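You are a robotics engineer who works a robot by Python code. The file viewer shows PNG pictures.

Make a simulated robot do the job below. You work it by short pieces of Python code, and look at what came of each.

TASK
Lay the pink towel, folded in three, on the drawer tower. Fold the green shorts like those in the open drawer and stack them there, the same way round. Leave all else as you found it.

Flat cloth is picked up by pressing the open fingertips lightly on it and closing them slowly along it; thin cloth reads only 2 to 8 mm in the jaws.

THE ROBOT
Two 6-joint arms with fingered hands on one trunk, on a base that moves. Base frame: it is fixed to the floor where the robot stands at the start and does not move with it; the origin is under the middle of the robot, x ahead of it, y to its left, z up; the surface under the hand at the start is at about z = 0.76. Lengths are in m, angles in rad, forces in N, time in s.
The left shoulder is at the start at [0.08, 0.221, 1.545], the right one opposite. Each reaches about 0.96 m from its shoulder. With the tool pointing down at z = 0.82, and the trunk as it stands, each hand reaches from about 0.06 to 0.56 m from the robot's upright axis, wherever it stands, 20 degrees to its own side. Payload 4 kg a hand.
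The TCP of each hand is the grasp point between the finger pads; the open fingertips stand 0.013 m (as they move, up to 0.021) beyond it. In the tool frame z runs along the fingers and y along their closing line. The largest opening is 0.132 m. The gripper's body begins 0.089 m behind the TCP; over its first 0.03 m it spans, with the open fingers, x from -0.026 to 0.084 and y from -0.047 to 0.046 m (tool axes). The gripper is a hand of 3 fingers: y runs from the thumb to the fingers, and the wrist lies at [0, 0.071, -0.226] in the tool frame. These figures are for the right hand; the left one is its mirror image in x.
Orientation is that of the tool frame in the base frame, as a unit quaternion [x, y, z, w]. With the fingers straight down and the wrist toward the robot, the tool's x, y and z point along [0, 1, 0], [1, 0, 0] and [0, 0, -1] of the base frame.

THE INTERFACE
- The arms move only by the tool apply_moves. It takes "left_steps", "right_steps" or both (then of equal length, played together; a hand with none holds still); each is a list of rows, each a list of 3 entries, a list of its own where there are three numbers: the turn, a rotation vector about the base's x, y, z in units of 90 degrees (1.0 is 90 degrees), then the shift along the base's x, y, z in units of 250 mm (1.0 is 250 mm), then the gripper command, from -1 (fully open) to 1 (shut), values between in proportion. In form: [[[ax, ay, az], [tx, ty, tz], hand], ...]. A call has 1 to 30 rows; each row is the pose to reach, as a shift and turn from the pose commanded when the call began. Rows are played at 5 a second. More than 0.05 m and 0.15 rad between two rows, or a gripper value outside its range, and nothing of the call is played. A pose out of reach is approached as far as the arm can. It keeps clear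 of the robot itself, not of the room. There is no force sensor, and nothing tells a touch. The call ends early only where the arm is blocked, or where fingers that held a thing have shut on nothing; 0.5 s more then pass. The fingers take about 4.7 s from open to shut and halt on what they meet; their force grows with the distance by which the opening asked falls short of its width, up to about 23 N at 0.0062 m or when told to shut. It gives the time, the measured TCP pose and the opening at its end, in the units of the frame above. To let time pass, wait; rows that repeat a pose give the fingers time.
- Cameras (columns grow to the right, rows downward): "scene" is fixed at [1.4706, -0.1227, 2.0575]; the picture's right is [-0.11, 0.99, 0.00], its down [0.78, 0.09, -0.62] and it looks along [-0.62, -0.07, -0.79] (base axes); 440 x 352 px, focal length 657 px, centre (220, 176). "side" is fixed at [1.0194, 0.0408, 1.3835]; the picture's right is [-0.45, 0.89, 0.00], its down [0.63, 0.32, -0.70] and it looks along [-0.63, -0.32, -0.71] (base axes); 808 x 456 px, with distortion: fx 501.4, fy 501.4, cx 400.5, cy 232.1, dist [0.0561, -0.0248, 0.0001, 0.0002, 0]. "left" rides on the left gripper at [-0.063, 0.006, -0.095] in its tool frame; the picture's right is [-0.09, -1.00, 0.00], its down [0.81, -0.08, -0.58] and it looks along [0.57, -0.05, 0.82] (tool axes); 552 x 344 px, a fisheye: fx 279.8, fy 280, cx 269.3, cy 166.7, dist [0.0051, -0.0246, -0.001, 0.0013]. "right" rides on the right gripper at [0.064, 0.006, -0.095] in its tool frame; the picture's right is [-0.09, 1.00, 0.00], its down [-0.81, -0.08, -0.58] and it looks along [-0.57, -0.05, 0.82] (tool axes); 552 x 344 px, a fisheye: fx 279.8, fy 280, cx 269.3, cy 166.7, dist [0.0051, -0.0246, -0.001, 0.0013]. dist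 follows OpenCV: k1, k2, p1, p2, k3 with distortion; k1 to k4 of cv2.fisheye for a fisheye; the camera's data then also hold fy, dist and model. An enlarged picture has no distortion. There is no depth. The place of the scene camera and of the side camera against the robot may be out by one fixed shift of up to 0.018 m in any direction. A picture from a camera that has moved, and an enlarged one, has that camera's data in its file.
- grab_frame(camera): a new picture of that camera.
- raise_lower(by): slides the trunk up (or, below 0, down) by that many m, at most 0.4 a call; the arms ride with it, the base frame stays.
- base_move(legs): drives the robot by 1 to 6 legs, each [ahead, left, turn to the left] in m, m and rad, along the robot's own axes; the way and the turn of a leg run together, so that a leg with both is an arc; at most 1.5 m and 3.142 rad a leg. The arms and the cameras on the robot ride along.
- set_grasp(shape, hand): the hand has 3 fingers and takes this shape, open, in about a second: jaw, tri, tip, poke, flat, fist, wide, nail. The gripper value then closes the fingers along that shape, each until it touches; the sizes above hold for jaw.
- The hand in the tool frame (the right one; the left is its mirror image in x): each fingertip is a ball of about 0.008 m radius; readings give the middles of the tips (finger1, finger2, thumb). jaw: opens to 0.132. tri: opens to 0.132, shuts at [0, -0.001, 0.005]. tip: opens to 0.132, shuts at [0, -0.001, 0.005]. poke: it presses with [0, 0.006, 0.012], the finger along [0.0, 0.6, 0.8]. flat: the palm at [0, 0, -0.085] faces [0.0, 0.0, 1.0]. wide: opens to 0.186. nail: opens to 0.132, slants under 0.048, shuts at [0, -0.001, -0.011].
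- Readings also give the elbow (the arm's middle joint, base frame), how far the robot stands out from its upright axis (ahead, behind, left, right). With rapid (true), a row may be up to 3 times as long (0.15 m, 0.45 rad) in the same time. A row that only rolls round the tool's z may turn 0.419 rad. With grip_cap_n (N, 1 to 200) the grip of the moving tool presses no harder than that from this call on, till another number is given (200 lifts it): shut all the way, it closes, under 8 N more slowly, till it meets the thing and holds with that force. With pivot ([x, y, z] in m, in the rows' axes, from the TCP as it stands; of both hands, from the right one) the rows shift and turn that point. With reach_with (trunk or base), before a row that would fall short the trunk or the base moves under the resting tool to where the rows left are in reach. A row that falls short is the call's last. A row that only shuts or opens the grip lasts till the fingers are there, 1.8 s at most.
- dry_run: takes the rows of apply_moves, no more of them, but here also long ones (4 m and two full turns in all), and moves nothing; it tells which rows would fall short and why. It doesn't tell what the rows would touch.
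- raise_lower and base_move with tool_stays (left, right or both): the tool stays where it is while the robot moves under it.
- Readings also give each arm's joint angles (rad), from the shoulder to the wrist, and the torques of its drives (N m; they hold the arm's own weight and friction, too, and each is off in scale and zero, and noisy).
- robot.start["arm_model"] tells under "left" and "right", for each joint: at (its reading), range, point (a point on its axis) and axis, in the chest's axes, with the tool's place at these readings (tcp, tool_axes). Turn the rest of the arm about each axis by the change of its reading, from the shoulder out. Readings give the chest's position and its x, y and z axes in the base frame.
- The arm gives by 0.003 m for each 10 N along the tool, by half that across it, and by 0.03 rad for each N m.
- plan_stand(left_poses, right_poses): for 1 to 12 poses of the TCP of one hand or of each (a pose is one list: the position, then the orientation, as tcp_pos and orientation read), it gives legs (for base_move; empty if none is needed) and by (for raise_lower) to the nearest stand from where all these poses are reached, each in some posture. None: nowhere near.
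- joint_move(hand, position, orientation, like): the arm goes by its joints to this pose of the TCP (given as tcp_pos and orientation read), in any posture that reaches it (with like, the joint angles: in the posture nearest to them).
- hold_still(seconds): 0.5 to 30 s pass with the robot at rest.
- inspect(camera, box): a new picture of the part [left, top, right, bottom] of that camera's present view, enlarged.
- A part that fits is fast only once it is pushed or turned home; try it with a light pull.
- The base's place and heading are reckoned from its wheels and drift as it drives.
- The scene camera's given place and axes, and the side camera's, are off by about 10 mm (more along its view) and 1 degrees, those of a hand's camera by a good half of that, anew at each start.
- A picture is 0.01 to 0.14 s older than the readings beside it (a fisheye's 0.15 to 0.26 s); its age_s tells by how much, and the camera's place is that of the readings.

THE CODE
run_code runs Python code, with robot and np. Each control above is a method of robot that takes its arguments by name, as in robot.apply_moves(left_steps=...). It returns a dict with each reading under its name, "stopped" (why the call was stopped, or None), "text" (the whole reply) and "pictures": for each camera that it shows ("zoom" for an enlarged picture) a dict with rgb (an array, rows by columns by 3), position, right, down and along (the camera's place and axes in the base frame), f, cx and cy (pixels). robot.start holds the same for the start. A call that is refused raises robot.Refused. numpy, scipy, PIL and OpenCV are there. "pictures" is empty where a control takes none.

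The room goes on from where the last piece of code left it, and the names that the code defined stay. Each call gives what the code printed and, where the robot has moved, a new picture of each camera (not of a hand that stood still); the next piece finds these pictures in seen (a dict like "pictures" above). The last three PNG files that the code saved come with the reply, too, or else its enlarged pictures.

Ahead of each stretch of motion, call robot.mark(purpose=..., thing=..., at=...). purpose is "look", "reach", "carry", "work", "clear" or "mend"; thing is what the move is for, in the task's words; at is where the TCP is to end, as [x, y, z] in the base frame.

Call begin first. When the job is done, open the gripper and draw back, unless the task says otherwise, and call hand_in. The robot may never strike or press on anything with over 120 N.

Request:
begin()

```text
The code runs in /workdir/runs/start0.
time: 0.0
left_tcp_pos: [0.5614, -0.0844, 0.9861]
left_orientation: [0.707, 0.707, 0.001, -0.001]
left_finger_gap: 0.132
left_shape: jaw
left_fingertips: [[-0.0112, 0.0739, 0.0049], [0.0122, 0.0738, 0.0047], [-0.0005, -0.0747, 0.0039]]
left_joint angles: [-0.506, 0.812, 0.0, 0.574, 0.347, -1.993, 0.55]
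left_joint torques: [0.7, 17.8, 0.03, 4.54, 0.25, -0.36, 0.09]
left_elbow: [0.341, 0.076, 1.314]
right_tcp_pos: [0.4318, -0.4669, 0.8793]
right_orientation: [0.708, 0.706, -0.001, -0.001]
right_finger_gap: 0.132
right_shape: jaw
right_fingertips: [[0.0119, 0.0739, 0.0048], [-0.0111, 0.0734, 0.0053], [0.0001, -0.0749, 0.0043]]
right_joint angles: [0.527, 0.323, 0.0, 1.08, -0.363, -2.005, -0.574]
right_joint torques: [-0.46, 9.77, -2.09, 8.99, -0.28, -0.78, 0.09]
right_elbow: [0.214, -0.299, 1.201]
trunk travel left (down, up): [-0.797, 0.043]
robot x, y, heading: [0.0007, -0.0029, 0.003]
stands out: [0.7, 0.29, 0.32, 0.52]
chest position: [0.0044, -0.0023, 1.5446]
chest axes: [[1.0, 0.0, -0.0029], [0.0, 1.0, 0.0015], [0.0029, -0.0015, 1.0]]
at 0 s; pictures: scene, right, left, side
```

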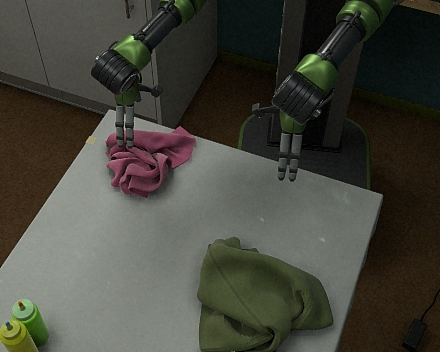

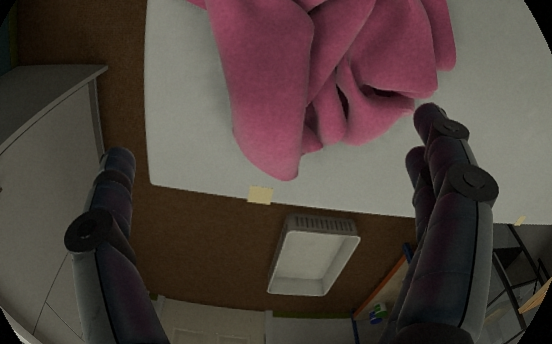

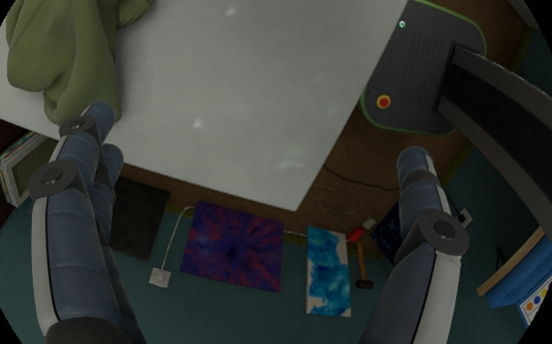

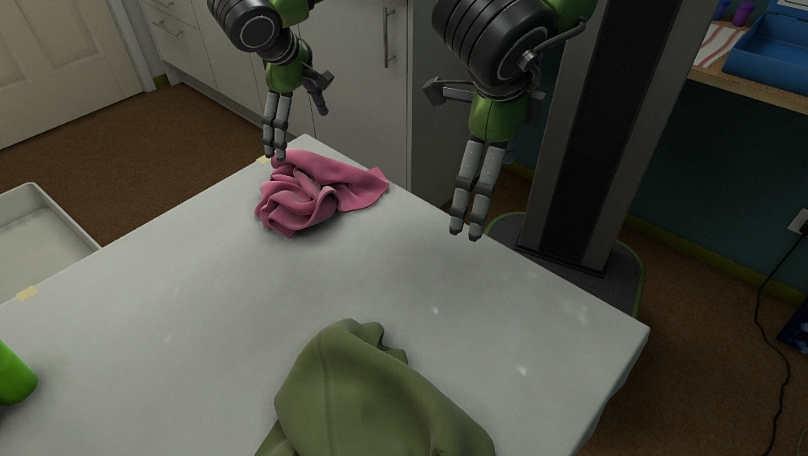

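```python
import json
s = robot.start
print(s.keys())
for k,v in s['pictures'].items():
    print(k, {a:(b if a!='rgb' else b.shape) for a,b in v.items()})
print(json.dumps(s['arm_model'], default=lambda o: np.array(o).tolist()))
from PIL import Image
for k in ['right','left']:
    im = Image.fromarray(s['pictures'][k]['rgb']); im = im.resize((im.width*3, im.height*3), Image.LANCZOS); im.save(f'{k}_big.png')
im = Image.fromarray(s['pictures']['scene']['rgb']); im = im.resize((im.width*3, im.height*3), Image.LANCZOS); im.save(f'scene_big.png')
```

```text
dict_keys(['stopped', 'text', 'time', 'left_tcp_pos', 'left_orientation', 'left_finger_gap', 'left_shape', 'left_fingertips', 'left_joint angles', 'left_joint torques', 'left_elbow', 'right_tcp_pos', 'right_orientation', 'right_finger_gap', 'right_shape', 'right_fingertips', 'right_joint angles', 'right_joint torques', 'right_elbow', 'trunk travel left (down, up)', 'robot x, y, heading', 'stands out', 'chest position', 'chest axes', 'pictures', 'arm_model'])
scene {'position': array([ 1.4706, -0.1227,  2.0575]), 'right': array([-0.1086,  0.9941,  0.    ]), 'down': array([ 0.7806,  0.0853, -0.6192]), 'along': array([-0.6156, -0.0672, -0.7852]), 'f': 656.8, 'cx': 220.0, 'cy': 176.0, 'age_s': 0.099, 'rgb': (352, 440, 3)}
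right {'position': array([ 0.4382, -0.4035,  0.9744]), 'right': array([ 0.9953, -0.0971, -0.0039]), 'down': array([-0.0772, -0.8133,  0.5766]), 'along': array([-0.0592, -0.5736, -0.817 ]), 'f': 279.8, 'cx': 269.3, 'cy': 166.7, 'fy': 280.0, 'dist': array([ 0.0051, -0.0246, -0.001 ,  0.0013]), 'model': 'fisheye', 'age_s': 0.183, 'rgb': (344, 552, 3)}
left {'position': array([ 0.5679, -0.1487,  1.0799]), 'right': array([-0.9957, -0.092 ,  0.0012]), 'down': array([-0.0745,  0.8143,  0.5757]), 'along': array([-0.054 ,  0.5731, -0.8177]), 'f': 279.8, 'cx': 269.3, 'cy': 166.7, 'fy': 280.0, 'dist': array([ 0.0051, -0.0246, -0.001 ,  0.0013]), 'model': 'fisheye', 'age_s': 0.256, 'rgb': (344, 552, 3)}
side {'position': array([1.0194, 0.0408, 1.3835]), 'right': array([-0.4496,  0.8933,  0.    ]), 'down': array([ 0.6348,  0.3195, -0.7035]), 'along': array([-0.6284, -0.3163, -0.7107]), 'f': 501.4, 'cx': 400.5, 'cy': 232.1, 'fy': 501.4, 'dist': array([ 0.0561, -0.0248,  0.0001,  0.0002,  0.    ]), 'model': 'radial', 'age_s': 0.079, 'rgb': (456, 808, 3)}
{"left": {"at": [-0.5058, 0.81088, 0.0, 0.57491, 0.34697, -1.99334, 0.54908], "range": [[-1.8675, 1.8675], [-1.15192, 2.16421], [0.0, 0.0], [0.03491, 2.56563], [-2.86234, 2.86234], [-2.00713, 2.00713], [-3.00197, 3.00197]], "point": [[0.0752, 0.2233, 0.1036], [0.0755, 0.2231, 0.0], [0.1471, 0.1835, -0.0772], [0.3369, 0.0784, -0.2298], [0.425, 0.0296, -0.2869], [0.6251, -0.0812, -0.3289], [0.5804, -0.0813, -0.3828]], "axis": [[-0.0029, 0.0015, 1.0], [-0.4844, -0.8748, -0.0001], [0.0, 0.0, 0.0], [-0.4844, -0.8748, -0.0001], [-0.8604, 0.4764, 0.1807], [-0.4018, -0.8525, 0.3344], [0.6387, 0.0008, 0.7695]], "slides": [false, false, false, false, false, false, false], "tcp": [0.5556, -0.0815, -0.5549], "tool_axes": [[0.0003, 1.0, -0.0013], [1.0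, -0.0003, 0.0054], [0.0054, -0.0013, -1.0]]}, "right": {"at": [0.52726, 0.32323, 0.0, 1.08018, -0.36355, -2.00556, -0.57369], "range": [[-1.8675, 1.8675], [-1.15192, 2.16421], [0.0, 0.0], [0.03491, 2.56563], [-2.86234, 2.86234], [-2.00713, 2.00713], [-3.00197, 3.00197]], "point": [[0.0752, -0.2184, 0.1043], [0.0755, -0.2186, 0.0007], [0.1067, -0.2367, -0.1059], [0.2106, -0.2971, -0.3423], [0.2985, -0.3483, -0.3976], [0.4968, -0.4638, -0.4356], [0.4519, -0.4638, -0.4893]], "axis": [[0.0029, -0.0015, -1.0], [-0.5032, -0.8642, -0.0002], [0.0, 0.0, 0.0], [-0.5032, -0.8642, -0.0002], [0.8526, -0.4964, -0.1633], [-0.4202, -0.8369, 0.3507], [-0.6409, 0.0001, -0.7676]], "slides": [false, false, false, false, false, false, false], "tcp": [0.4266, -0.4643, -0.6614], "tool_axes": [[0.0043, 1.0, -0.0034], [1.0, -0.0043, 0.0025], [0.0024, -0.0034, -1.0]]}}
at 0 s; pictures: right_big.png, left_big.png, scene_big.png
```

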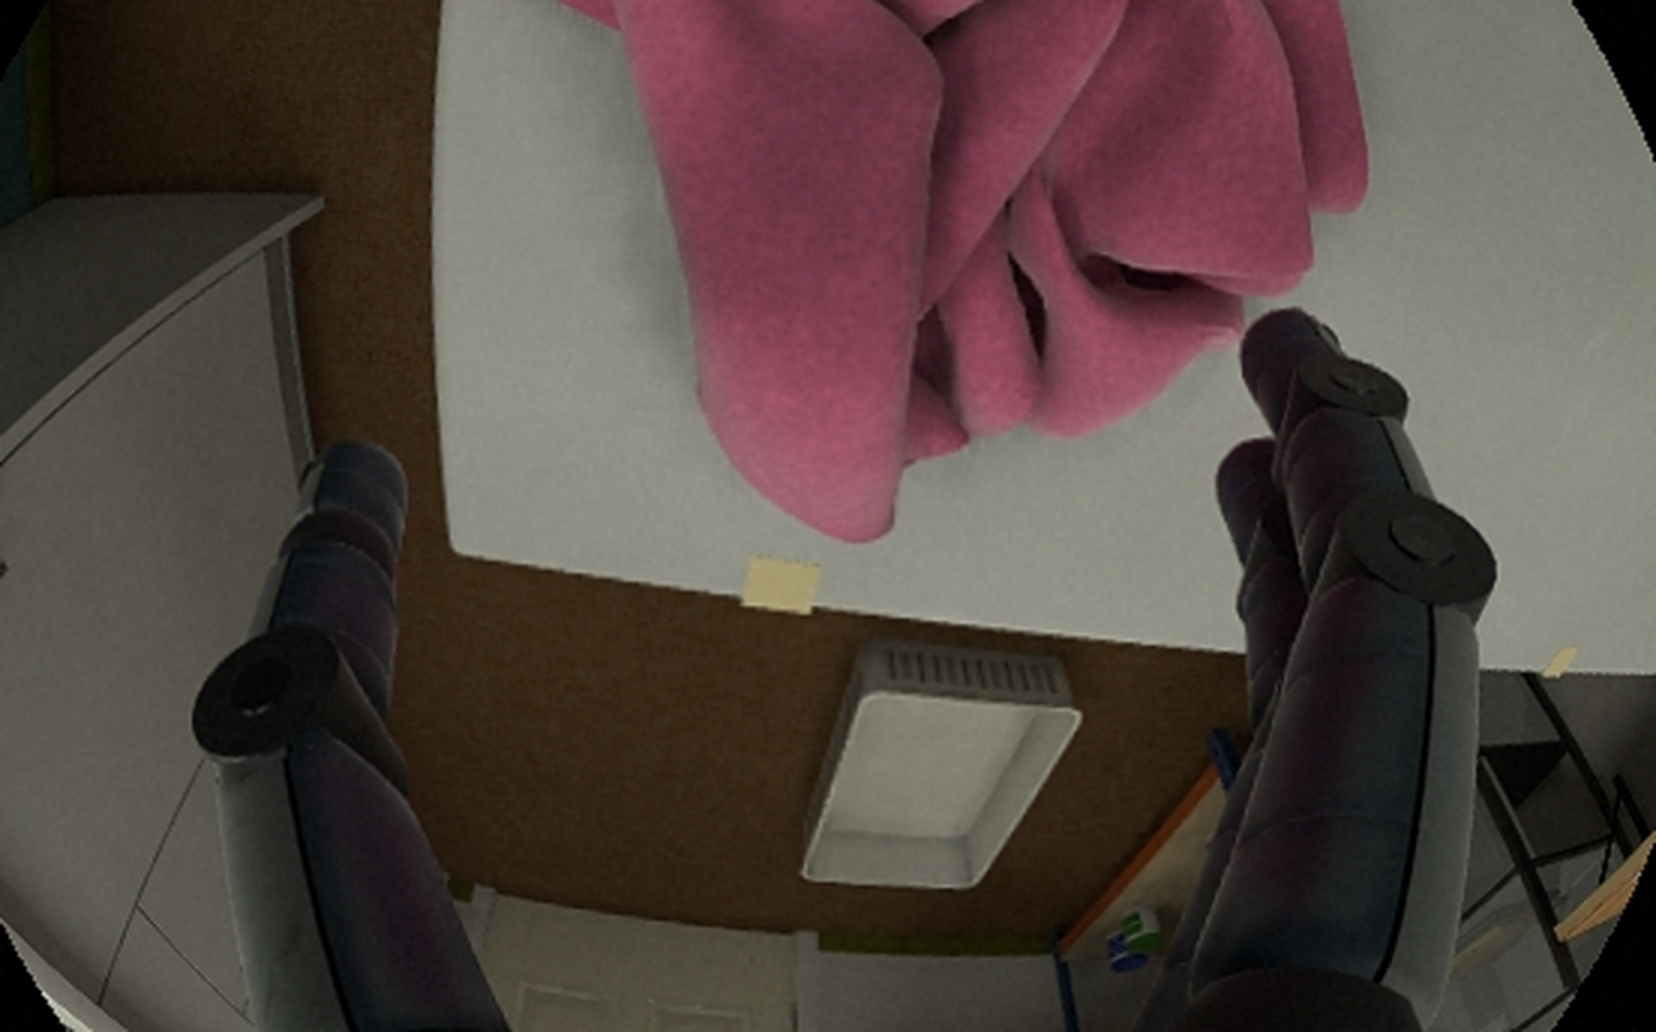

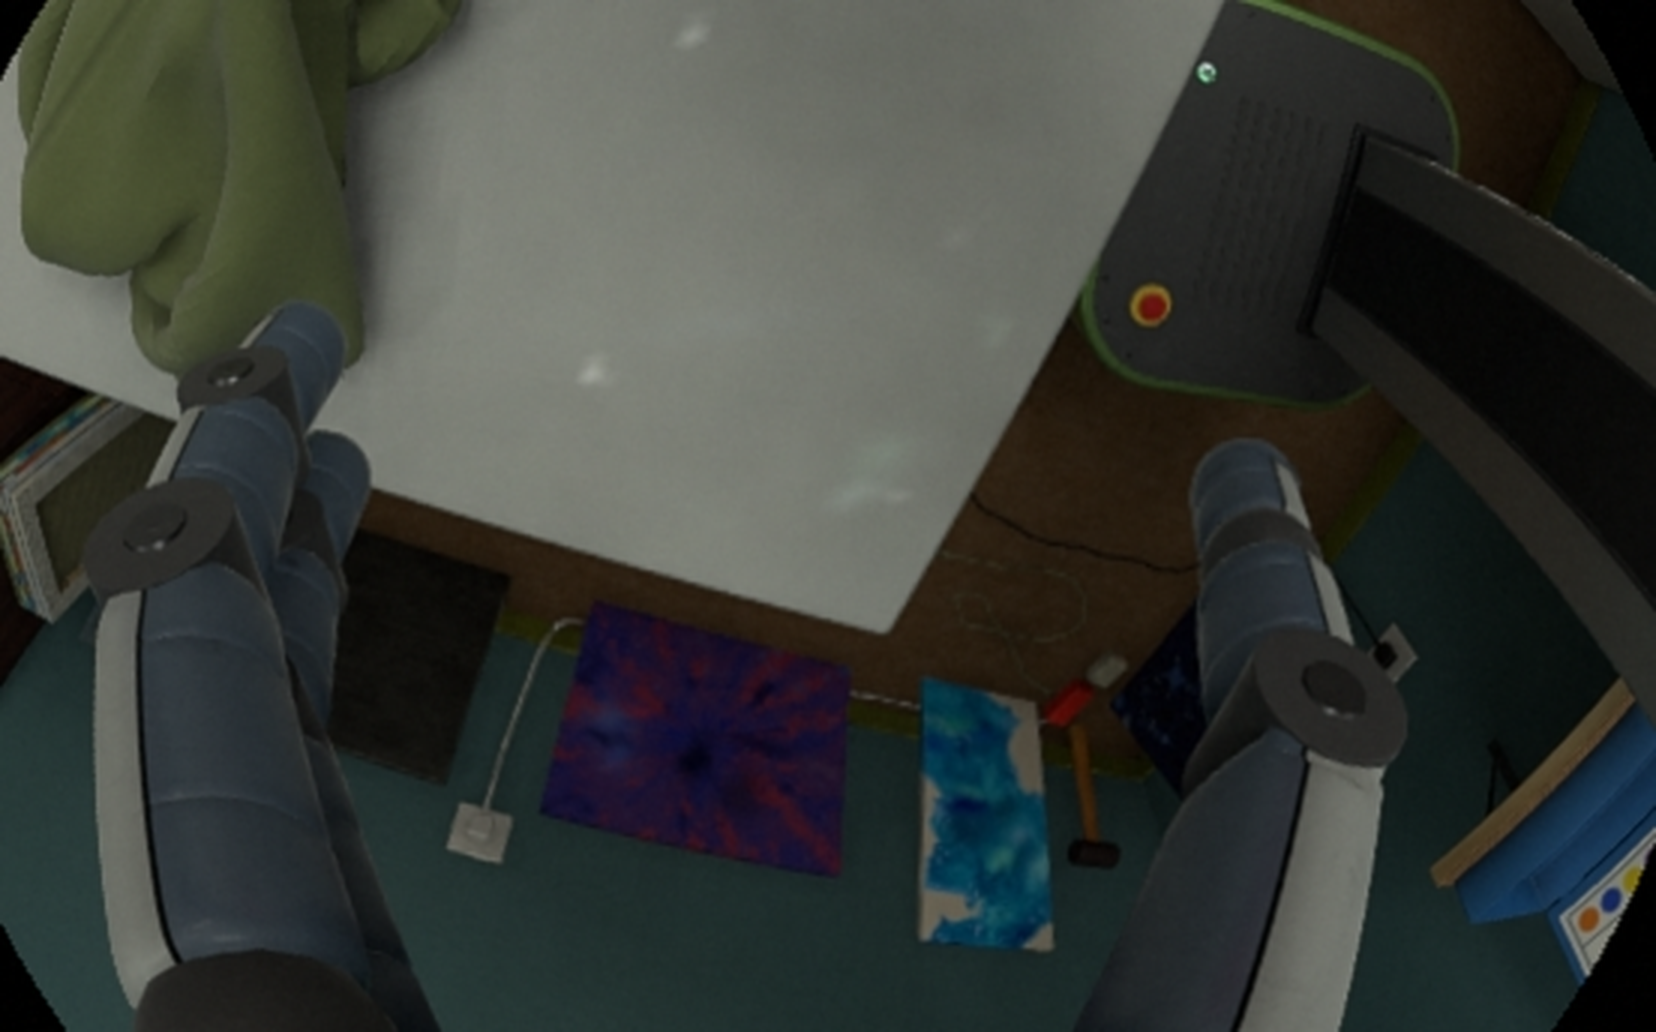

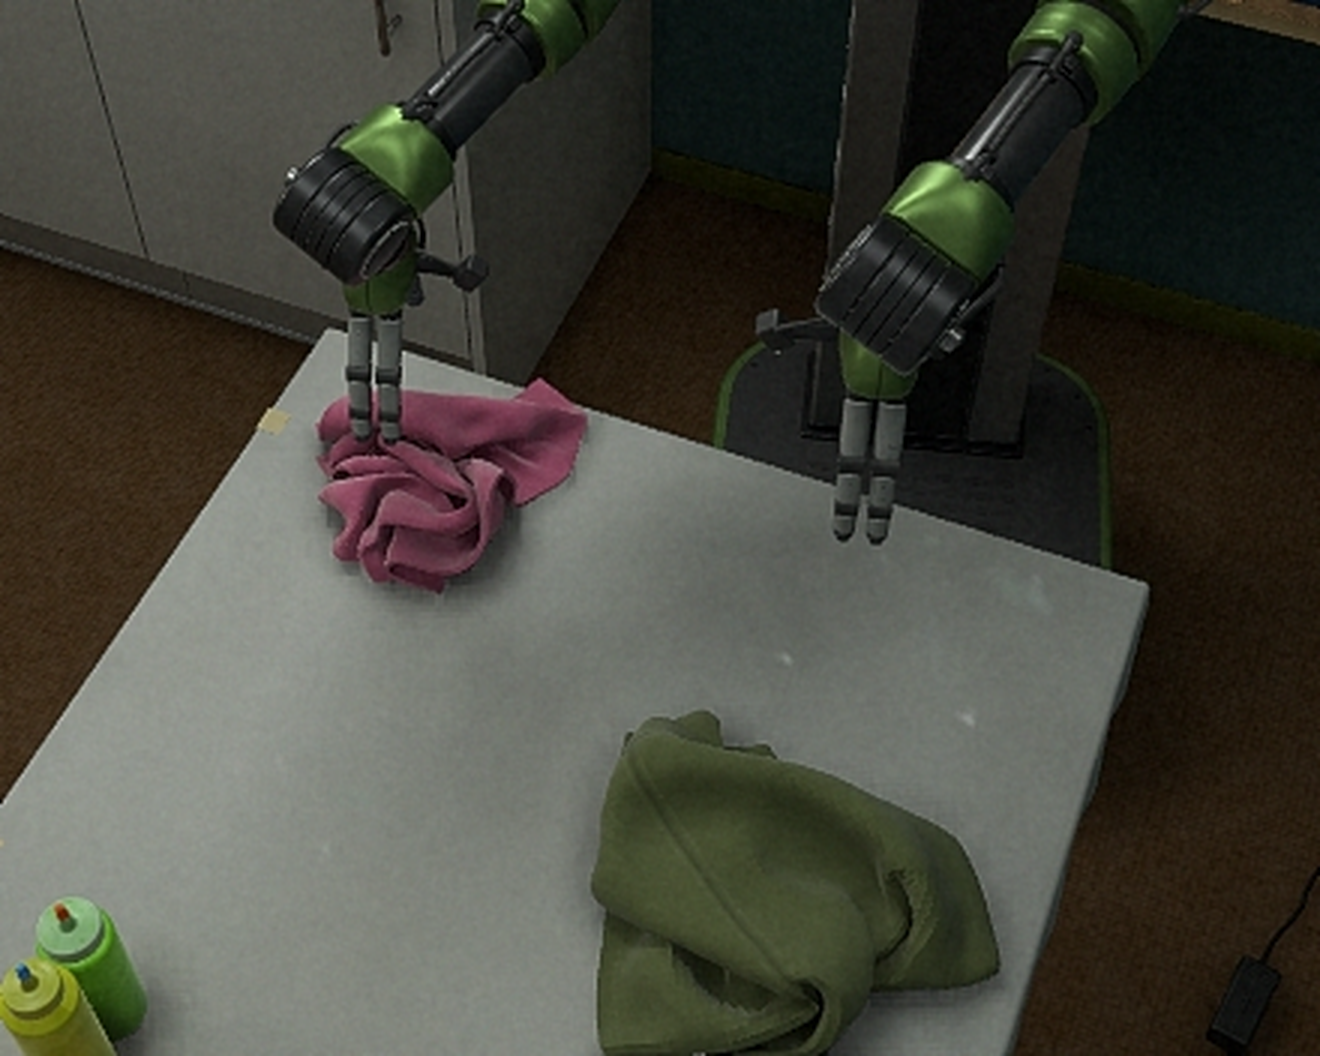

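```python
import cv2
from scipy.spatial.transform import Rotation as R
from PIL import Image, ImageDraw
def ray(p, u, v):
    f=p['f']; fy=p.get('fy',f); m=p.get('model')
    K=np.array([[f,0,p['cx']],[0,fy,p['cy']],[0,0,1.]])
    if m=='fisheye':
        x=(u-p['cx'])/f; y=(v-p['cy'])/fy; thd=np.hypot(x,y); th=thd; k=p['dist']
        for i in range(20):
            g=th*(1+k[0]*th**2+k[1]*th**4+k[2]*th**6+k[3]*th**8)-thd
            dg=1+3*k[0]*th**2+5*k[1]*th**4+7*k[2]*th**6+9*k[3]*th**8
            th-=g/dg
        s_=np.sin(th)/max(thd,1e-9); c=np.array([x*s_,y*s_,np.cos(th)])
    elif m=='radial':
        q=cv2.undistortPoints(np.array([[[u,v]]],float),K,np.array(p['dist']))[0,0]; c=np.array([q[0],q[1],1])
    else:
        c=np.array([(u-p['cx'])/f,(v-p['cy'])/fy,1])
    d=c[0]*np.array(p['right'])+c[1]*np.array(p['down'])+c[2]*np.array(p['along'])
    return np.array(p['position']), d/np.linalg.norm(d)
def onz(p,u,v,z=0.76):
    o,d=ray(p,u,v); return o+d*(z-o[2])/d[2]
def proj(p,P):
    P=np.asarray(P,float); one=P.ndim==1; P=P.reshape(-1,3)
    Q=P-np.array(p['position']); x=Q@np.array(p['right']); y=Q@np.array(p['down']); z=Q@np.array(p['along'])
    f=p['f']; fy=p.get('fy',f); m=p.get('model')
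    if m=='fisheye':
        r=np.hypot(x,y); th=np.arctan2(r,z); k=p['dist']
        thd=th*(1+k[0]*th**2+k[1]*th**4+k[2]*th**6+k[3]*th**8)
        thd=np.where(th>1.45,10,thd)
        a=x/np.maximum(r,1e-9)*thd; b=y/np.maximum(r,1e-9)*thd
    else:
        a=x/z; b=y/z
        if m=='radial':
            k=p['dist']; r2=a*a+b*b; g=1+k[0]*r2+k[1]*r2**2+k[4]*r2**3
            g=np.where(r2>1.6,10,g)
            a,b=a*g+2*k[2]*a*b+k[3]*(r2+2*a*a), b*g+k[2]*(r2+2*b*b)+2*k[3]*a*b
        a=np.where(z<0.01,99,a)
    uv=np.stack([p['cx']+f*a,p['cy']+fy*b],1)
    return uv[0] if one else uv
def tri(*obs):
    A=np.zeros((3,3)); b=np.zeros(3); rs=[]
    for p,u,v in obs:
        o,d=ray(p,u,v); M=np.eye(3)-np.outer(d,d); A+=M; b+=M@o; rs.append((o,M))
    X=np.linalg.solve(A,b)
    return X, [round(float(np.linalg.norm(M@(X-o))),4) for o,M in rs]
def save(p,name,k=2,box=None,gamma=1.0):
    a=p['rgb']
    if gamma!=1: a=(255*(a/255.)**gamma).astype(np.uint8)
    im=Image.fromarray(a)
    if box: im=im.crop(box)
    im.resize((int(im.width*k),int(im.height*k)),Image.LANCZOS).save(name)
np.set_printoptions(precision=4,suppress=True)
P0=s['pictures']
sc,sd,lc,rc=P0['scene'],P0['side'],P0['left'],P0['right']
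print('corner near right',onz(sc,329/3,329/3),onz(sd,305,134),onz(rc,152,184))
print('corner near left',onz(sc,1147/3,584/3),onz(sd,650,327),onz(lc,296,210))
print(tri((sc,329/3,329/3),(sd,305,134),(rc,152,184)))
print(tri((sc,1147/3,584/3),(sd,650,327),(lc,296,210)))
print('left edge', onz(sc,1005/3,351), onz(lc,0,119))
print('right edge', onz(sc,0,267), onz(sd,0,305), onz(rc,551,224))
print('bottles', onz(sc,37,335))
r1=robot.inspect(camera='left',box=[0,100,130,240])
r2=robot.inspect(camera='right',box=[400,200,552,344])
```

```text
corner near right [ 0.2565 -0.5587  0.76  ] [ 0.2946 -0.555   0.76  ] [ 0.298  -0.5645  0.76  ]
corner near left [0.4681 0.1697 0.76  ] [0.4784 0.1754 0.76  ] [0.4968 0.1554 0.76  ]
(array([ 0.3033, -0.5464,  0.7827]), [0.0187, 0.0122, 0.0088])
(array([0.4861, 0.1666, 0.7652]), [0.0111, 0.0076, 0.0154])
left edge [0.888  0.0543 0.76  ] [1.0539 0.0134 0.76  ]
right edge [ 0.7689 -0.7012  0.76  ] [ 0.8747 -0.7033  0.76  ] [ 0.9979 -0.7565  0.76  ]
bottles [ 0.9206 -0.5716  0.76  ]
at 0 s; pictures: 002_zoom.png, 003_zoom.png
```

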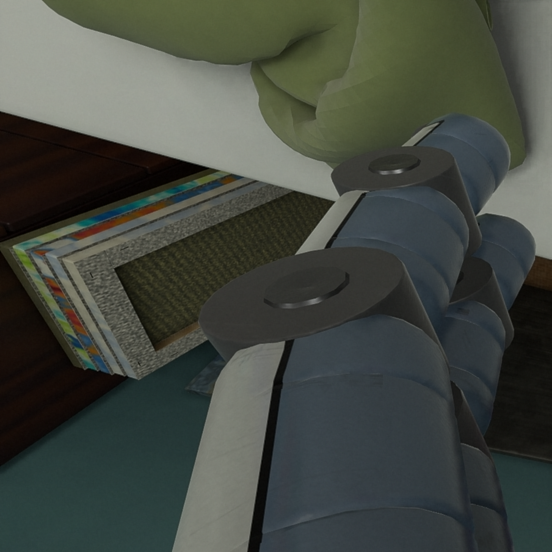

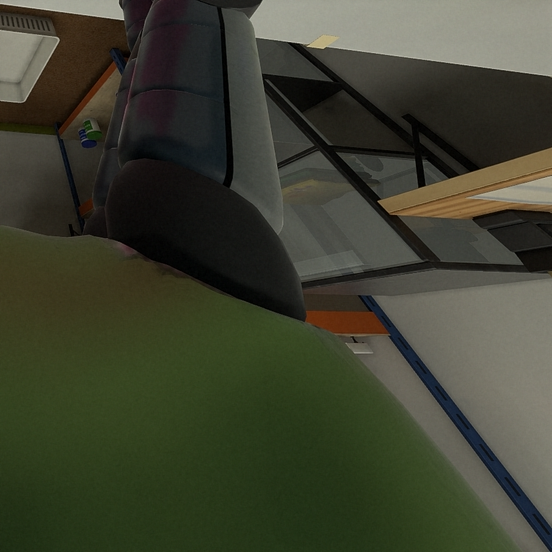

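```python
from scipy.optimize import least_squares
AM=s['arm_model']
def _rot(ax,a):
    x,y,z=ax; c=np.cos(a); s_=np.sin(a); C=1-c
    return np.array([[c+x*x*C,x*y*C-z*s_,x*z*C+y*s_],[y*x*C+z*s_,c+y*y*C,y*z*C-x*s_],[z*x*C-y*s_,z*y*C+x*s_,c+z*z*C]])
JI=[0,1,3,4,5,6]
MD={}
for h in ('left','right'):
    m=AM[h]; ax=np.array(m['axis'],float); n=np.linalg.norm(ax,axis=1); n[n==0]=1
    MD[h]=dict(at=np.array(m['at']),pt=np.array(m['point']),ax=ax/n[:,None],rg=np.array(m['range']),tcp=np.array(m['tcp']),R=R.from_matrix(np.array(m['tool_axes']).T).as_matrix())
def fk(h,q,full=False):
    m=MD[h]; Rm=np.eye(3); t=np.zeros(3); pts=[]; axs=[]
    for j in JI:
        pts.append(Rm@m['pt'][j]+t); axs.append(Rm@m['ax'][j])
        Q=_rot(m['ax'][j],q[j]-m['at'][j]); t=t+Rm@(m['pt'][j]-Q@m['pt'][j]); Rm=Rm@Q
    p=Rm@m['tcp']+t; Rt=Rm@m['R']
    if full: return p,Rt,np.array(pts),np.array(axs)
    return p,Rt
def ik_c(h,p,Rt,q0,it=60,marg=0.0):
    m=MD[h]; q=np.array(q0,float); lo=m['rg'][:,0]+marg; hi=m['rg'][:,1]-marg; lo[2]=hi[2]=0
    for i in range(it):
        pp,RR,pts,axs=fk(h,q,True)
        e=np.r_[p-pp,0.3*R.from_matrix(Rt@RR.T).as_rotvec()]
        if np.linalg.norm(e)<1e-4: break
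        J=np.vstack([np.cross(axs,pp-pts).T,0.3*axs.T])
        dq=J.T@np.linalg.solve(J@J.T+1e-4*np.eye(6),e)
        dq*=min(1,0.3/max(np.abs(dq).max(),1e-9))
        q[JI]+=dq; q=np.clip(q,lo,hi)
    pp,RR=fk(h,q)
    return q,np.linalg.norm(p-pp),np.linalg.norm(R.from_matrix(Rt@RR.T).as_rotvec())
ST=dict(s)
def chest(st=None):
    st=st or ST
    return np.array(st['chest position']),R.from_matrix(np.array(st['chest axes']).T).as_matrix()
def chest_at(x,y,hd,z): return np.array([x+0.004*np.cos(hd),y+0.004*np.sin(hd),z]),_rot([0,0,1],hd)
def ik(h,p,Rt,q0=None,ch=None,**k):
    c,Rc=ch if ch is not None else chest()
    if q0 is None: q0=ST[h+'_joint angles']
    return ik_c(h,Rc.T@(np.array(p)-c),Rc.T@Rt,q0,**k)
def pose(h,st=None):
    st=st or ST
    return np.array(st[h+'_tcp_pos']),R.from_quat(st[h+'_orientation']).as_matrix()
for h in ('left','right'):
    p,Rt=pose(h); print(ik(h,p,Rt), ST[h+'_joint angles'])
RD=np.array([[0,1,0],[1,0,0],[0,0,-1.]]).T
def ori(yaw=0,pitch=0,az=None,roll=None):
    # yaw: direction (deg) of tool y when pointing down; then fingers are tilted by pitch toward azimuth az
    Rt=_rot([0,0,1],np.radians(yaw))@RD
    if az is None: az=yaw
    a=np.radians(az)
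    return _rot([np.sin(a),-np.cos(a),0],np.radians(pitch))@Rt
print(ori(0,30))
# reach map for right hand at z=0.77 for a range of tilts and yaws, with trunk heights
for cz in (1.585,1.545,1.45,1.35,1.25):
  for yaw in (0,90,-90):
    out=[]
    for pitch in (0,15,30,45,60):
        ok=[]; q=np.array(ST['right_joint angles']); q[6]+= -np.radians(yaw)*0 
        for x in np.arange(0.2,1.0,0.025):
            q1,ep,er=ik('right',[x,-0.22,0.77],ori(yaw,pitch,0),q,chest_at(0,0,0,cz))
            if ep<0.002 and er<0.01: ok.append(x); q=q1
        out.append((round(min(ok),2),round(max(ok),2)) if ok else None)
    print(cz,yaw,[tuple(map(float,o)) if o else None for o in out])
```

```text
(array([-0.5058,  0.8481,  0.    ,  0.4971,  0.3408, -1.9581,  0.536 ]), np.float64(4.0718868629570214e-05), np.float64(7.260101535998572e-05)) [-0.506, 0.812, 0.0, 0.574, 0.347, -1.993, 0.55]
(array([ 0.5268,  0.3373,  0.    ,  1.0532, -0.3621, -1.9958, -0.5709]), np.float64(8.539796189627189e-05), np.float64(5.576083411879148e-05)) [0.527, 0.323, 0.0, 1.08, -0.363, -2.005, -0.574]
[[ 0.     0.866  0.5  ]
 [ 1.     0.     0.   ]
 [ 0.     0.5   -0.866]]
1.585 0 [(0.2, 0.42), (0.2, 0.5), (0.2, 0.55), (0.2, 0.57), (0.2, 0.55)]
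1.585 90 [(0.2, 0.47), (0.2, 0.52), (0.2, 0.55), (0.22, 0.52), (0.28, 0.42)]
1.585 -90 [(0.2, 0.47), (0.2, 0.52), (0.2, 0.55), (0.22, 0.52), (0.28, 0.42)]
1.545 0 [(0.2, 0.47), (0.2, 0.55), (0.2, 0.6), (0.2, 0.62), (0.2, 0.62)]
1.545 90 [(0.2, 0.52), (0.2, 0.57), (0.2, 0.6), (0.22, 0.6), (0.28, 0.55)]
1.545 -90 [(0.2, 0.52), (0.2, 0.57), (0.2, 0.6), (0.22, 0.6), (0.28, 0.55)]
1.45 0 [(0.52, 0.55), (0.2, 0.62), (0.2, 0.67), (0.2, 0.72), (0.2, 0.75)]
1.45 90 [(0.2, 0.62), (0.2, 0.67), (0.2, 0.7), (0.22, 0.72), (0.28, 0.7)]
1.45 -90 [(0.2, 0.62), (0.2, 0.67), (0.2, 0.7), (0.22, 0.72), (0.28, 0.7)]
1.35 0 [None, (0.65, 0.7), (0.2, 0.75), (0.2, 0.8), (0.2, 0.82)]
1.35 90 [(0.2, 0.7), (0.2, 0.75), (0.22, 0.8), (0.25, 0.8), (0.3, 0.8)]
1.35 -90 [(0.2, 0.7), (0.2, 0.75), (0.22, 0.8), (0.25, 0.8), (0.3, 0.8)]
1.25 0 [None, (0.75, 0.75), (0.7, 0.8), (0.25, 0.85), (0.25, 0.87)]
1.25 90 [(0.5, 0.75), (0.22, 0.8), (0.25, 0.85), (0.28, 0.87), (0.3, 0.87)]
1.25 -90 [(0.5, 0.75), (0.22, 0.8), (0.25, 0.85), (0.28, 0.87), (0.3, 0.87)]
at 0 s; pictures: none, as the robot has not moved
```

```python
from scipy.spatial.transform import Slerp
CMD={h:[*pose(h),-1.0] for h in ('left','right')}
def upd(r):
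    for k,v in r.items():
        if k not in ('pictures',): ST[k]=v
    return r
def resync(hs=('left','right')):
    for h in hs:
        p,Rt=pose(h); CMD[h][0]=p; CMD[h][1]=Rt
def gv(gap): return float(np.clip(1-2*gap/0.132,-1,1))
def ang(A,B): return np.linalg.norm(R.from_matrix(A@B.T).as_rotvec())
def slerp(A,B,t): return R.from_rotvec(t*R.from_matrix(B@A.T).as_rotvec()).as_matrix()@A
def plan(wps,v=0.04,w=0.13,start=None):
    """wps: list of dicts {'left':(p,R,g),'right':(p,R,g), 'v':, 'n':}; None keeps. returns rows per hand"""
    cur={h:[np.array(x) if i<2 else x for i,x in enumerate((start or CMD)[h])] for h in ('left','right')}
    hs=[h for h in ('left','right') if any(h in wp for wp in wps)]
    rows={h:[] for h in hs}
    for wp in wps:
        tgt={}
        n=wp.get('n',1)
        for h in hs:
            t=wp.get(h,(None,None,None))
            tgt[h]=[cur[h][i] if t[i] is None else (np.array(t[i],float) if i<2 else t[i]) for i in range(3)]
            n=max(n,int(np.ceil(np.linalg.norm(tgt[h][0]-cur[h][0])/wp.get('v',v)-1e-6)),int(np.ceil(ang(tgt[h][1],cur[h][1])/wp.get('w',w)-1e-6)))
        for i in range(1,n+1):
            t=i/n
            for h in hs:
                g=tgt[h][2] if wp.get('gnow') else cur[h][2]+(tgt[h][2]-cur[h][2])*t
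                rows[h].append((cur[h][0]+(tgt[h][0]-cur[h][0])*t,slerp(cur[h][1],tgt[h][1],t),g))
        for h in hs: cur[h]=tgt[h]
    return rows
def check(rows,ch=None,q0=None,verbose=True):
    ok=True; out={}
    for h,rr in rows.items():
        q=np.array((q0 or {}).get(h,ST[h+'_joint angles'])); bad=[]; mj=0; mm=9
        for i,(p,Rt,g) in enumerate(rr):
            q1,ep,er=ik(h,p,Rt,q,ch)
            if ep>0.003 or er>0.02: bad.append((i,round(ep,3),round(er,2)))
            mj=max(mj,np.abs(q1-q).max()); q=q1
            rg=MD[h]['rg']; mm=min(mm,np.minimum(q-rg[:,0],rg[:,1]-q)[JI].min())
        out[h]=q
        if verbose: print(h,len(rr),'rows; bad',[(a,float(b),float(c)) for a,b,c in bad[:6]],len(bad),'maxjump',round(mj,2),'margin',round(mm,2),'q',q.round(2))
        ok&=not bad
    return ok,out
def enc(h,rr):
    p0,R0,_=CMD[h]
    return [[(R.from_matrix(Rt@R0.T).as_rotvec()/(np.pi/2)).tolist(),((p-p0)/0.25).tolist(),float(np.clip(g,-1,1))] for p,Rt,g in rr]
def dry(rows):
    n=len(next(iter(rows.values())))
    idx=list(range(n)) if n<=30 else sorted(set(np.linspace(0,n-1,30).round().astype(int)))
    r=robot.dry_run(**{h+'_steps':enc(h,[rr[i] for i in idx]) for h,rr in rows.items()}); print(r['text']); return r
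LAST={}
def play(rows,**kw):
    n=len(next(iter(rows.values()))); k=int(np.ceil(n/30)); sz=int(np.ceil(n/k)); r=None
    for a in range(0,n,sz):
        r=robot.apply_moves(**{h+'_steps':enc(h,rr[a:a+sz]) for h,rr in rows.items()},**kw); upd(r)
        LAST.update(r['pictures'])
        for h,rr in rows.items():
            e=rr[a:a+sz][-1]; CMD[h]=[e[0].copy(),e[1].copy(),e[2]]
        if r['stopped']:
            print('STOPPED',r['stopped']); print(r['text']); resync(rows.keys()); break
    for h in rows:
        p,Rt=pose(h); print(h,p,'err',(p-CMD[h][0]).round(4),round(ang(Rt,CMD[h][1]),3),'gap',ST[h+'_finger_gap'],'t',ST['time'])
    return r
def go(wps,force=False,kw={},**k):
    rows=plan(wps,**k); ok,_=check(rows)
    if ok or force: return play(rows,**kw)
    print('not played')
rows=plan([{'right':([0.50,-0.45,1.08],ori(65,22,-25),None),'left':([0.60,-0.02,1.10],ori(-95,22,-5),None)}])
check(rows); dry(rows)
```

```text
left 14 rows; bad [(1, 0.016, 0.07), (2, 0.029, 0.12), (3, 0.039, 0.17), (4, 0.047, 0.2), (5, 0.051, 0.22), (6, 0.052, 0.22)] 11 maxjump 0.14 margin 0.0 q [-0.62  0.44  0.    1.5  -0.83 -1.9  -1.2 ]
right 14 rows; bad [] 0 maxjump 0.08 margin 0.0 q [ 0.33  0.09  0.    1.93 -0.74 -1.68 -1.54]
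left hand would fall short: row 1, 2, 3, 4, 5, 6, 7, 8, 9, 10, 11, 12, 13, 14 (row 1: joint 5 at its end (1 is at the shoulder); short by 0.004 m and 0.052 rad; another posture of the arm reaches the last pose; with reach_with the robot looks for a place from which the rows are in reach)
left fingertips at the last pose, as now bent (base frame): [[0.582, -0.091, 1.092], [0.605, -0.093, 1.101], [0.606, 0.056, 1.098]]
right fingertips at the last pose, as now bent (base frame): [[0.522, -0.378, 1.072], [0.542, -0.387, 1.081], [0.468, -0.518, 1.077]]
at 0 s; pictures: scene, side
```

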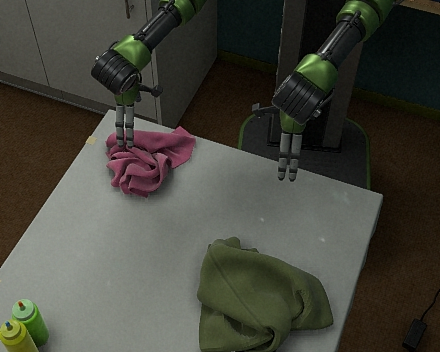

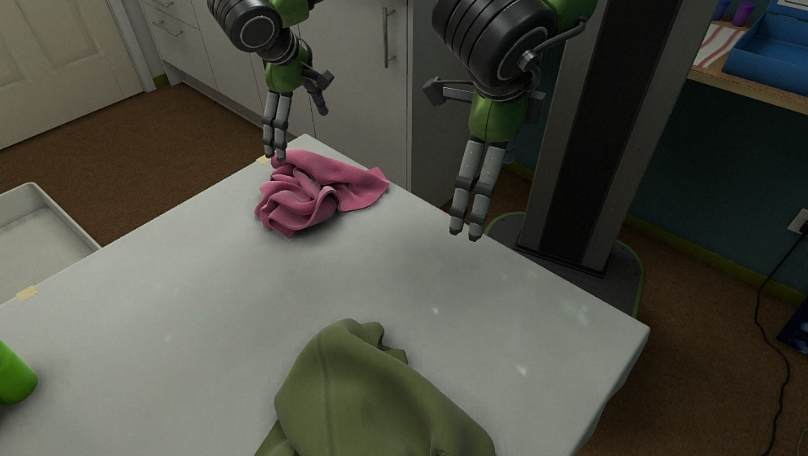

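```python
wps=[{'right':([0.46,-0.46,0.97],ori(22,12,-25),None),'left':([0.59,-0.06,1.02],ori(-25,22,-15),None)},
     {'right':([0.52,-0.45,1.08],ori(65,25,-25),None),'left':([0.64,-0.02,1.08],ori(-100,28,-10),None)}]
robot.mark(purpose='look',thing='drawer tower',at=[0.52,-0.45,1.08])
r=go(wps)
if r:
    save(r['pictures']['right'],'r.png',2.5,gamma=0.7); save(r['pictures']['left'],'l.png',2.5,gamma=0.7)
    P1=r['pictures']
```

```text
left 16 rows; bad [(0, 0.005, 0.02), (1, 0.012, 0.05), (2, 0.016, 0.07), (3, 0.015, 0.06), (4, 0.01, 0.04), (5, 0.012, 0.05)] 9 maxjump 0.15 margin 0.0 q [-0.58  0.43  0.    1.42 -0.83 -1.69 -1.16]
right 16 rows; bad [] 0 maxjump 0.11 margin 0.0 q [ 0.31  0.1   0.    1.9  -0.75 -1.64 -1.48]
not played
at 0 s; pictures: none, as the robot has not moved
```

```python
wps=[{'right':([0.445,-0.465,0.94],ori(12,8,-25),None),'left':([0.60,-0.075,0.995],ori(-4,20,-20),None)},
     {'right':([0.52,-0.45,1.08],ori(65,25,-25),None),'left':([0.66,-0.03,1.06],ori(-100,33,-12),None)}]
robot.mark(purpose='look',thing='drawer tower',at=[0.52,-0.45,1.08])
r=go(wps)
if r:
    save(r['pictures']['right'],'r.png',2.5,gamma=0.7); save(r['pictures']['left'],'l.png',2.5,gamma=0.7)
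    P1=r['pictures']
```

```text
left 17 rows; bad [] 0 maxjump 0.17 margin 0.02 q [-0.58  0.44  0.    1.33 -0.84 -1.56 -1.03]
right 17 rows; bad [(1, 0.004, 0.02), (2, 0.003, 0.02)] 2 maxjump 0.12 margin 0.0 q [ 0.31  0.1   0.    1.9  -0.75 -1.64 -1.48]
not played
at 0 s; pictures: none, as the robot has not moved
```

```python
wps=[{'right':([0.45,-0.465,0.93],ori(12,15,-20),None),'left':([0.60,-0.075,0.995],ori(-4,20,-20),None)},
     {'right':([0.52,-0.45,1.08],ori(65,25,-25),None),'left':([0.66,-0.03,1.06],ori(-100,33,-12),None)}]
robot.mark(purpose='look',thing='drawer tower',at=[0.52,-0.45,1.08])
r=go(wps)
if r:
    save(r['pictures']['right'],'r.png',2.5,gamma=0.7); save(r['pictures']['left'],'l.png',2.5,gamma=0.7)
    P1=r['pictures']
```

```text
left 17 rows; bad [] 0 maxjump 0.17 margin 0.02 q [-0.58  0.44  0.    1.33 -0.84 -1.56 -1.03]
right 17 rows; bad [] 0 maxjump 0.14 margin 0.02 q [ 0.31  0.1   0.    1.9  -0.75 -1.64 -1.48]
left [ 0.6587 -0.0282  1.0613] err [-0.0013  0.0018  0.0013] 0.005 gap 0.132 t 4.8
right [ 0.5188 -0.4488  1.0813] err [-0.0012  0.0012  0.0013] 0.004 gap 0.132 t 4.8
Traceback (most recent call last):
  File "code7", line 7, in <module>
    save(r['pictures']['right'],'r.png',2.5,gamma=0.7); save(r['pictures']['left'],'l.png',2.5,gamma=0.7)
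         ~~~~~~~~~~~~~^^^^^^^^^
KeyError: 'right'
at 5 s; pictures: scene, right, left, side
```

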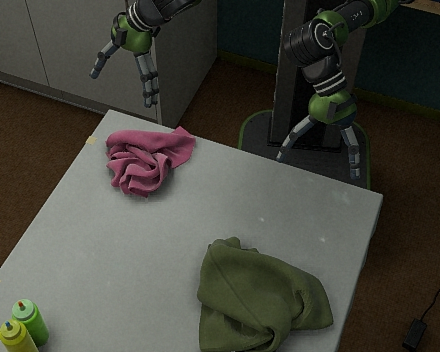

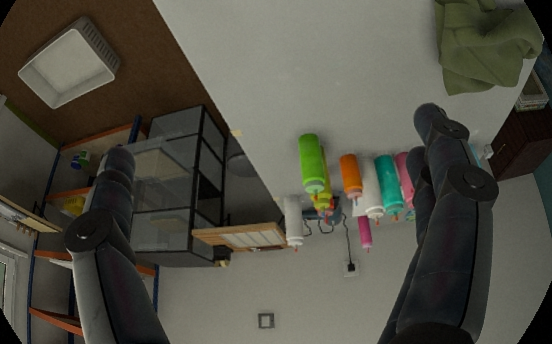

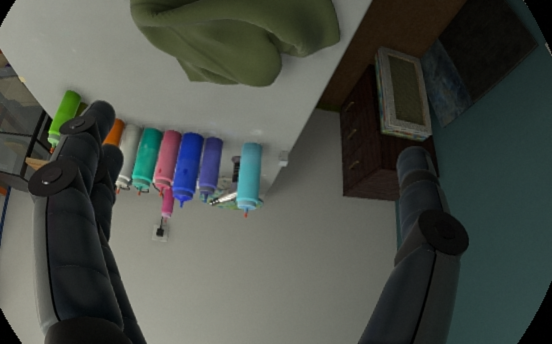

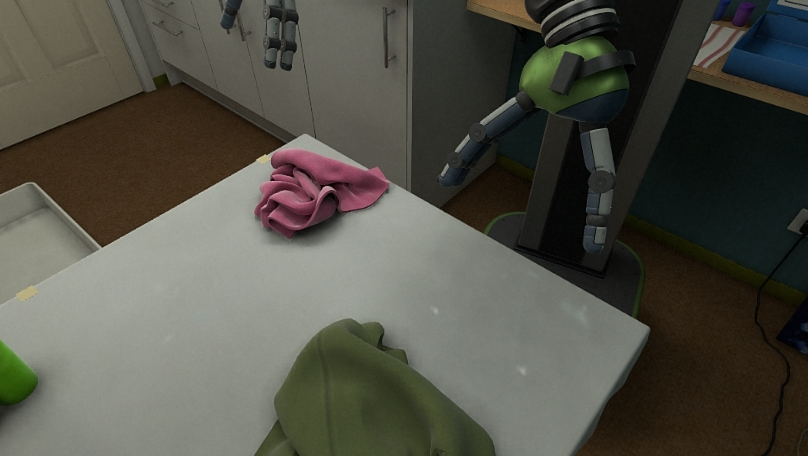

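```python
P1=dict(seen)
def rot180(p):
    q=dict(p); q['rgb']=p['rgb'][::-1,::-1].copy(); return q
def zoom(cam,box,name,gamma=0.7,flip=False,k=2):
    r=robot.inspect(camera=cam,box=[int(b) for b in box]); p=r['pictures']['zoom']
    save(rot180(p) if flip else p,name,k,gamma=gamma); return p
zt=zoom('right',[70,90,260,290],'z1.png',0.6,True)
zt2=zoom('right',[110,125,200,215],'z2.png',0.6,True)
save(rot180(P1['right']),'r.png',2.5,gamma=0.7)
print({a:b for a,b in zt.items() if a!='rgb'},zt['rgb'].shape)
```

```text
{'position': array([ 0.4328, -0.402 ,  1.1405]), 'right': array([0.4993, 0.8656, 0.038 ]), 'down': array([ 0.4141, -0.277 ,  0.8671]), 'along': array([ 0.761 , -0.4171, -0.4968]), 'f': 587.9, 'cx': 567.3, 'cy': 203.4, 'age_s': 0.197} (552, 552, 3)
at 5 s; pictures: z1.png, z2.png, r.png
```

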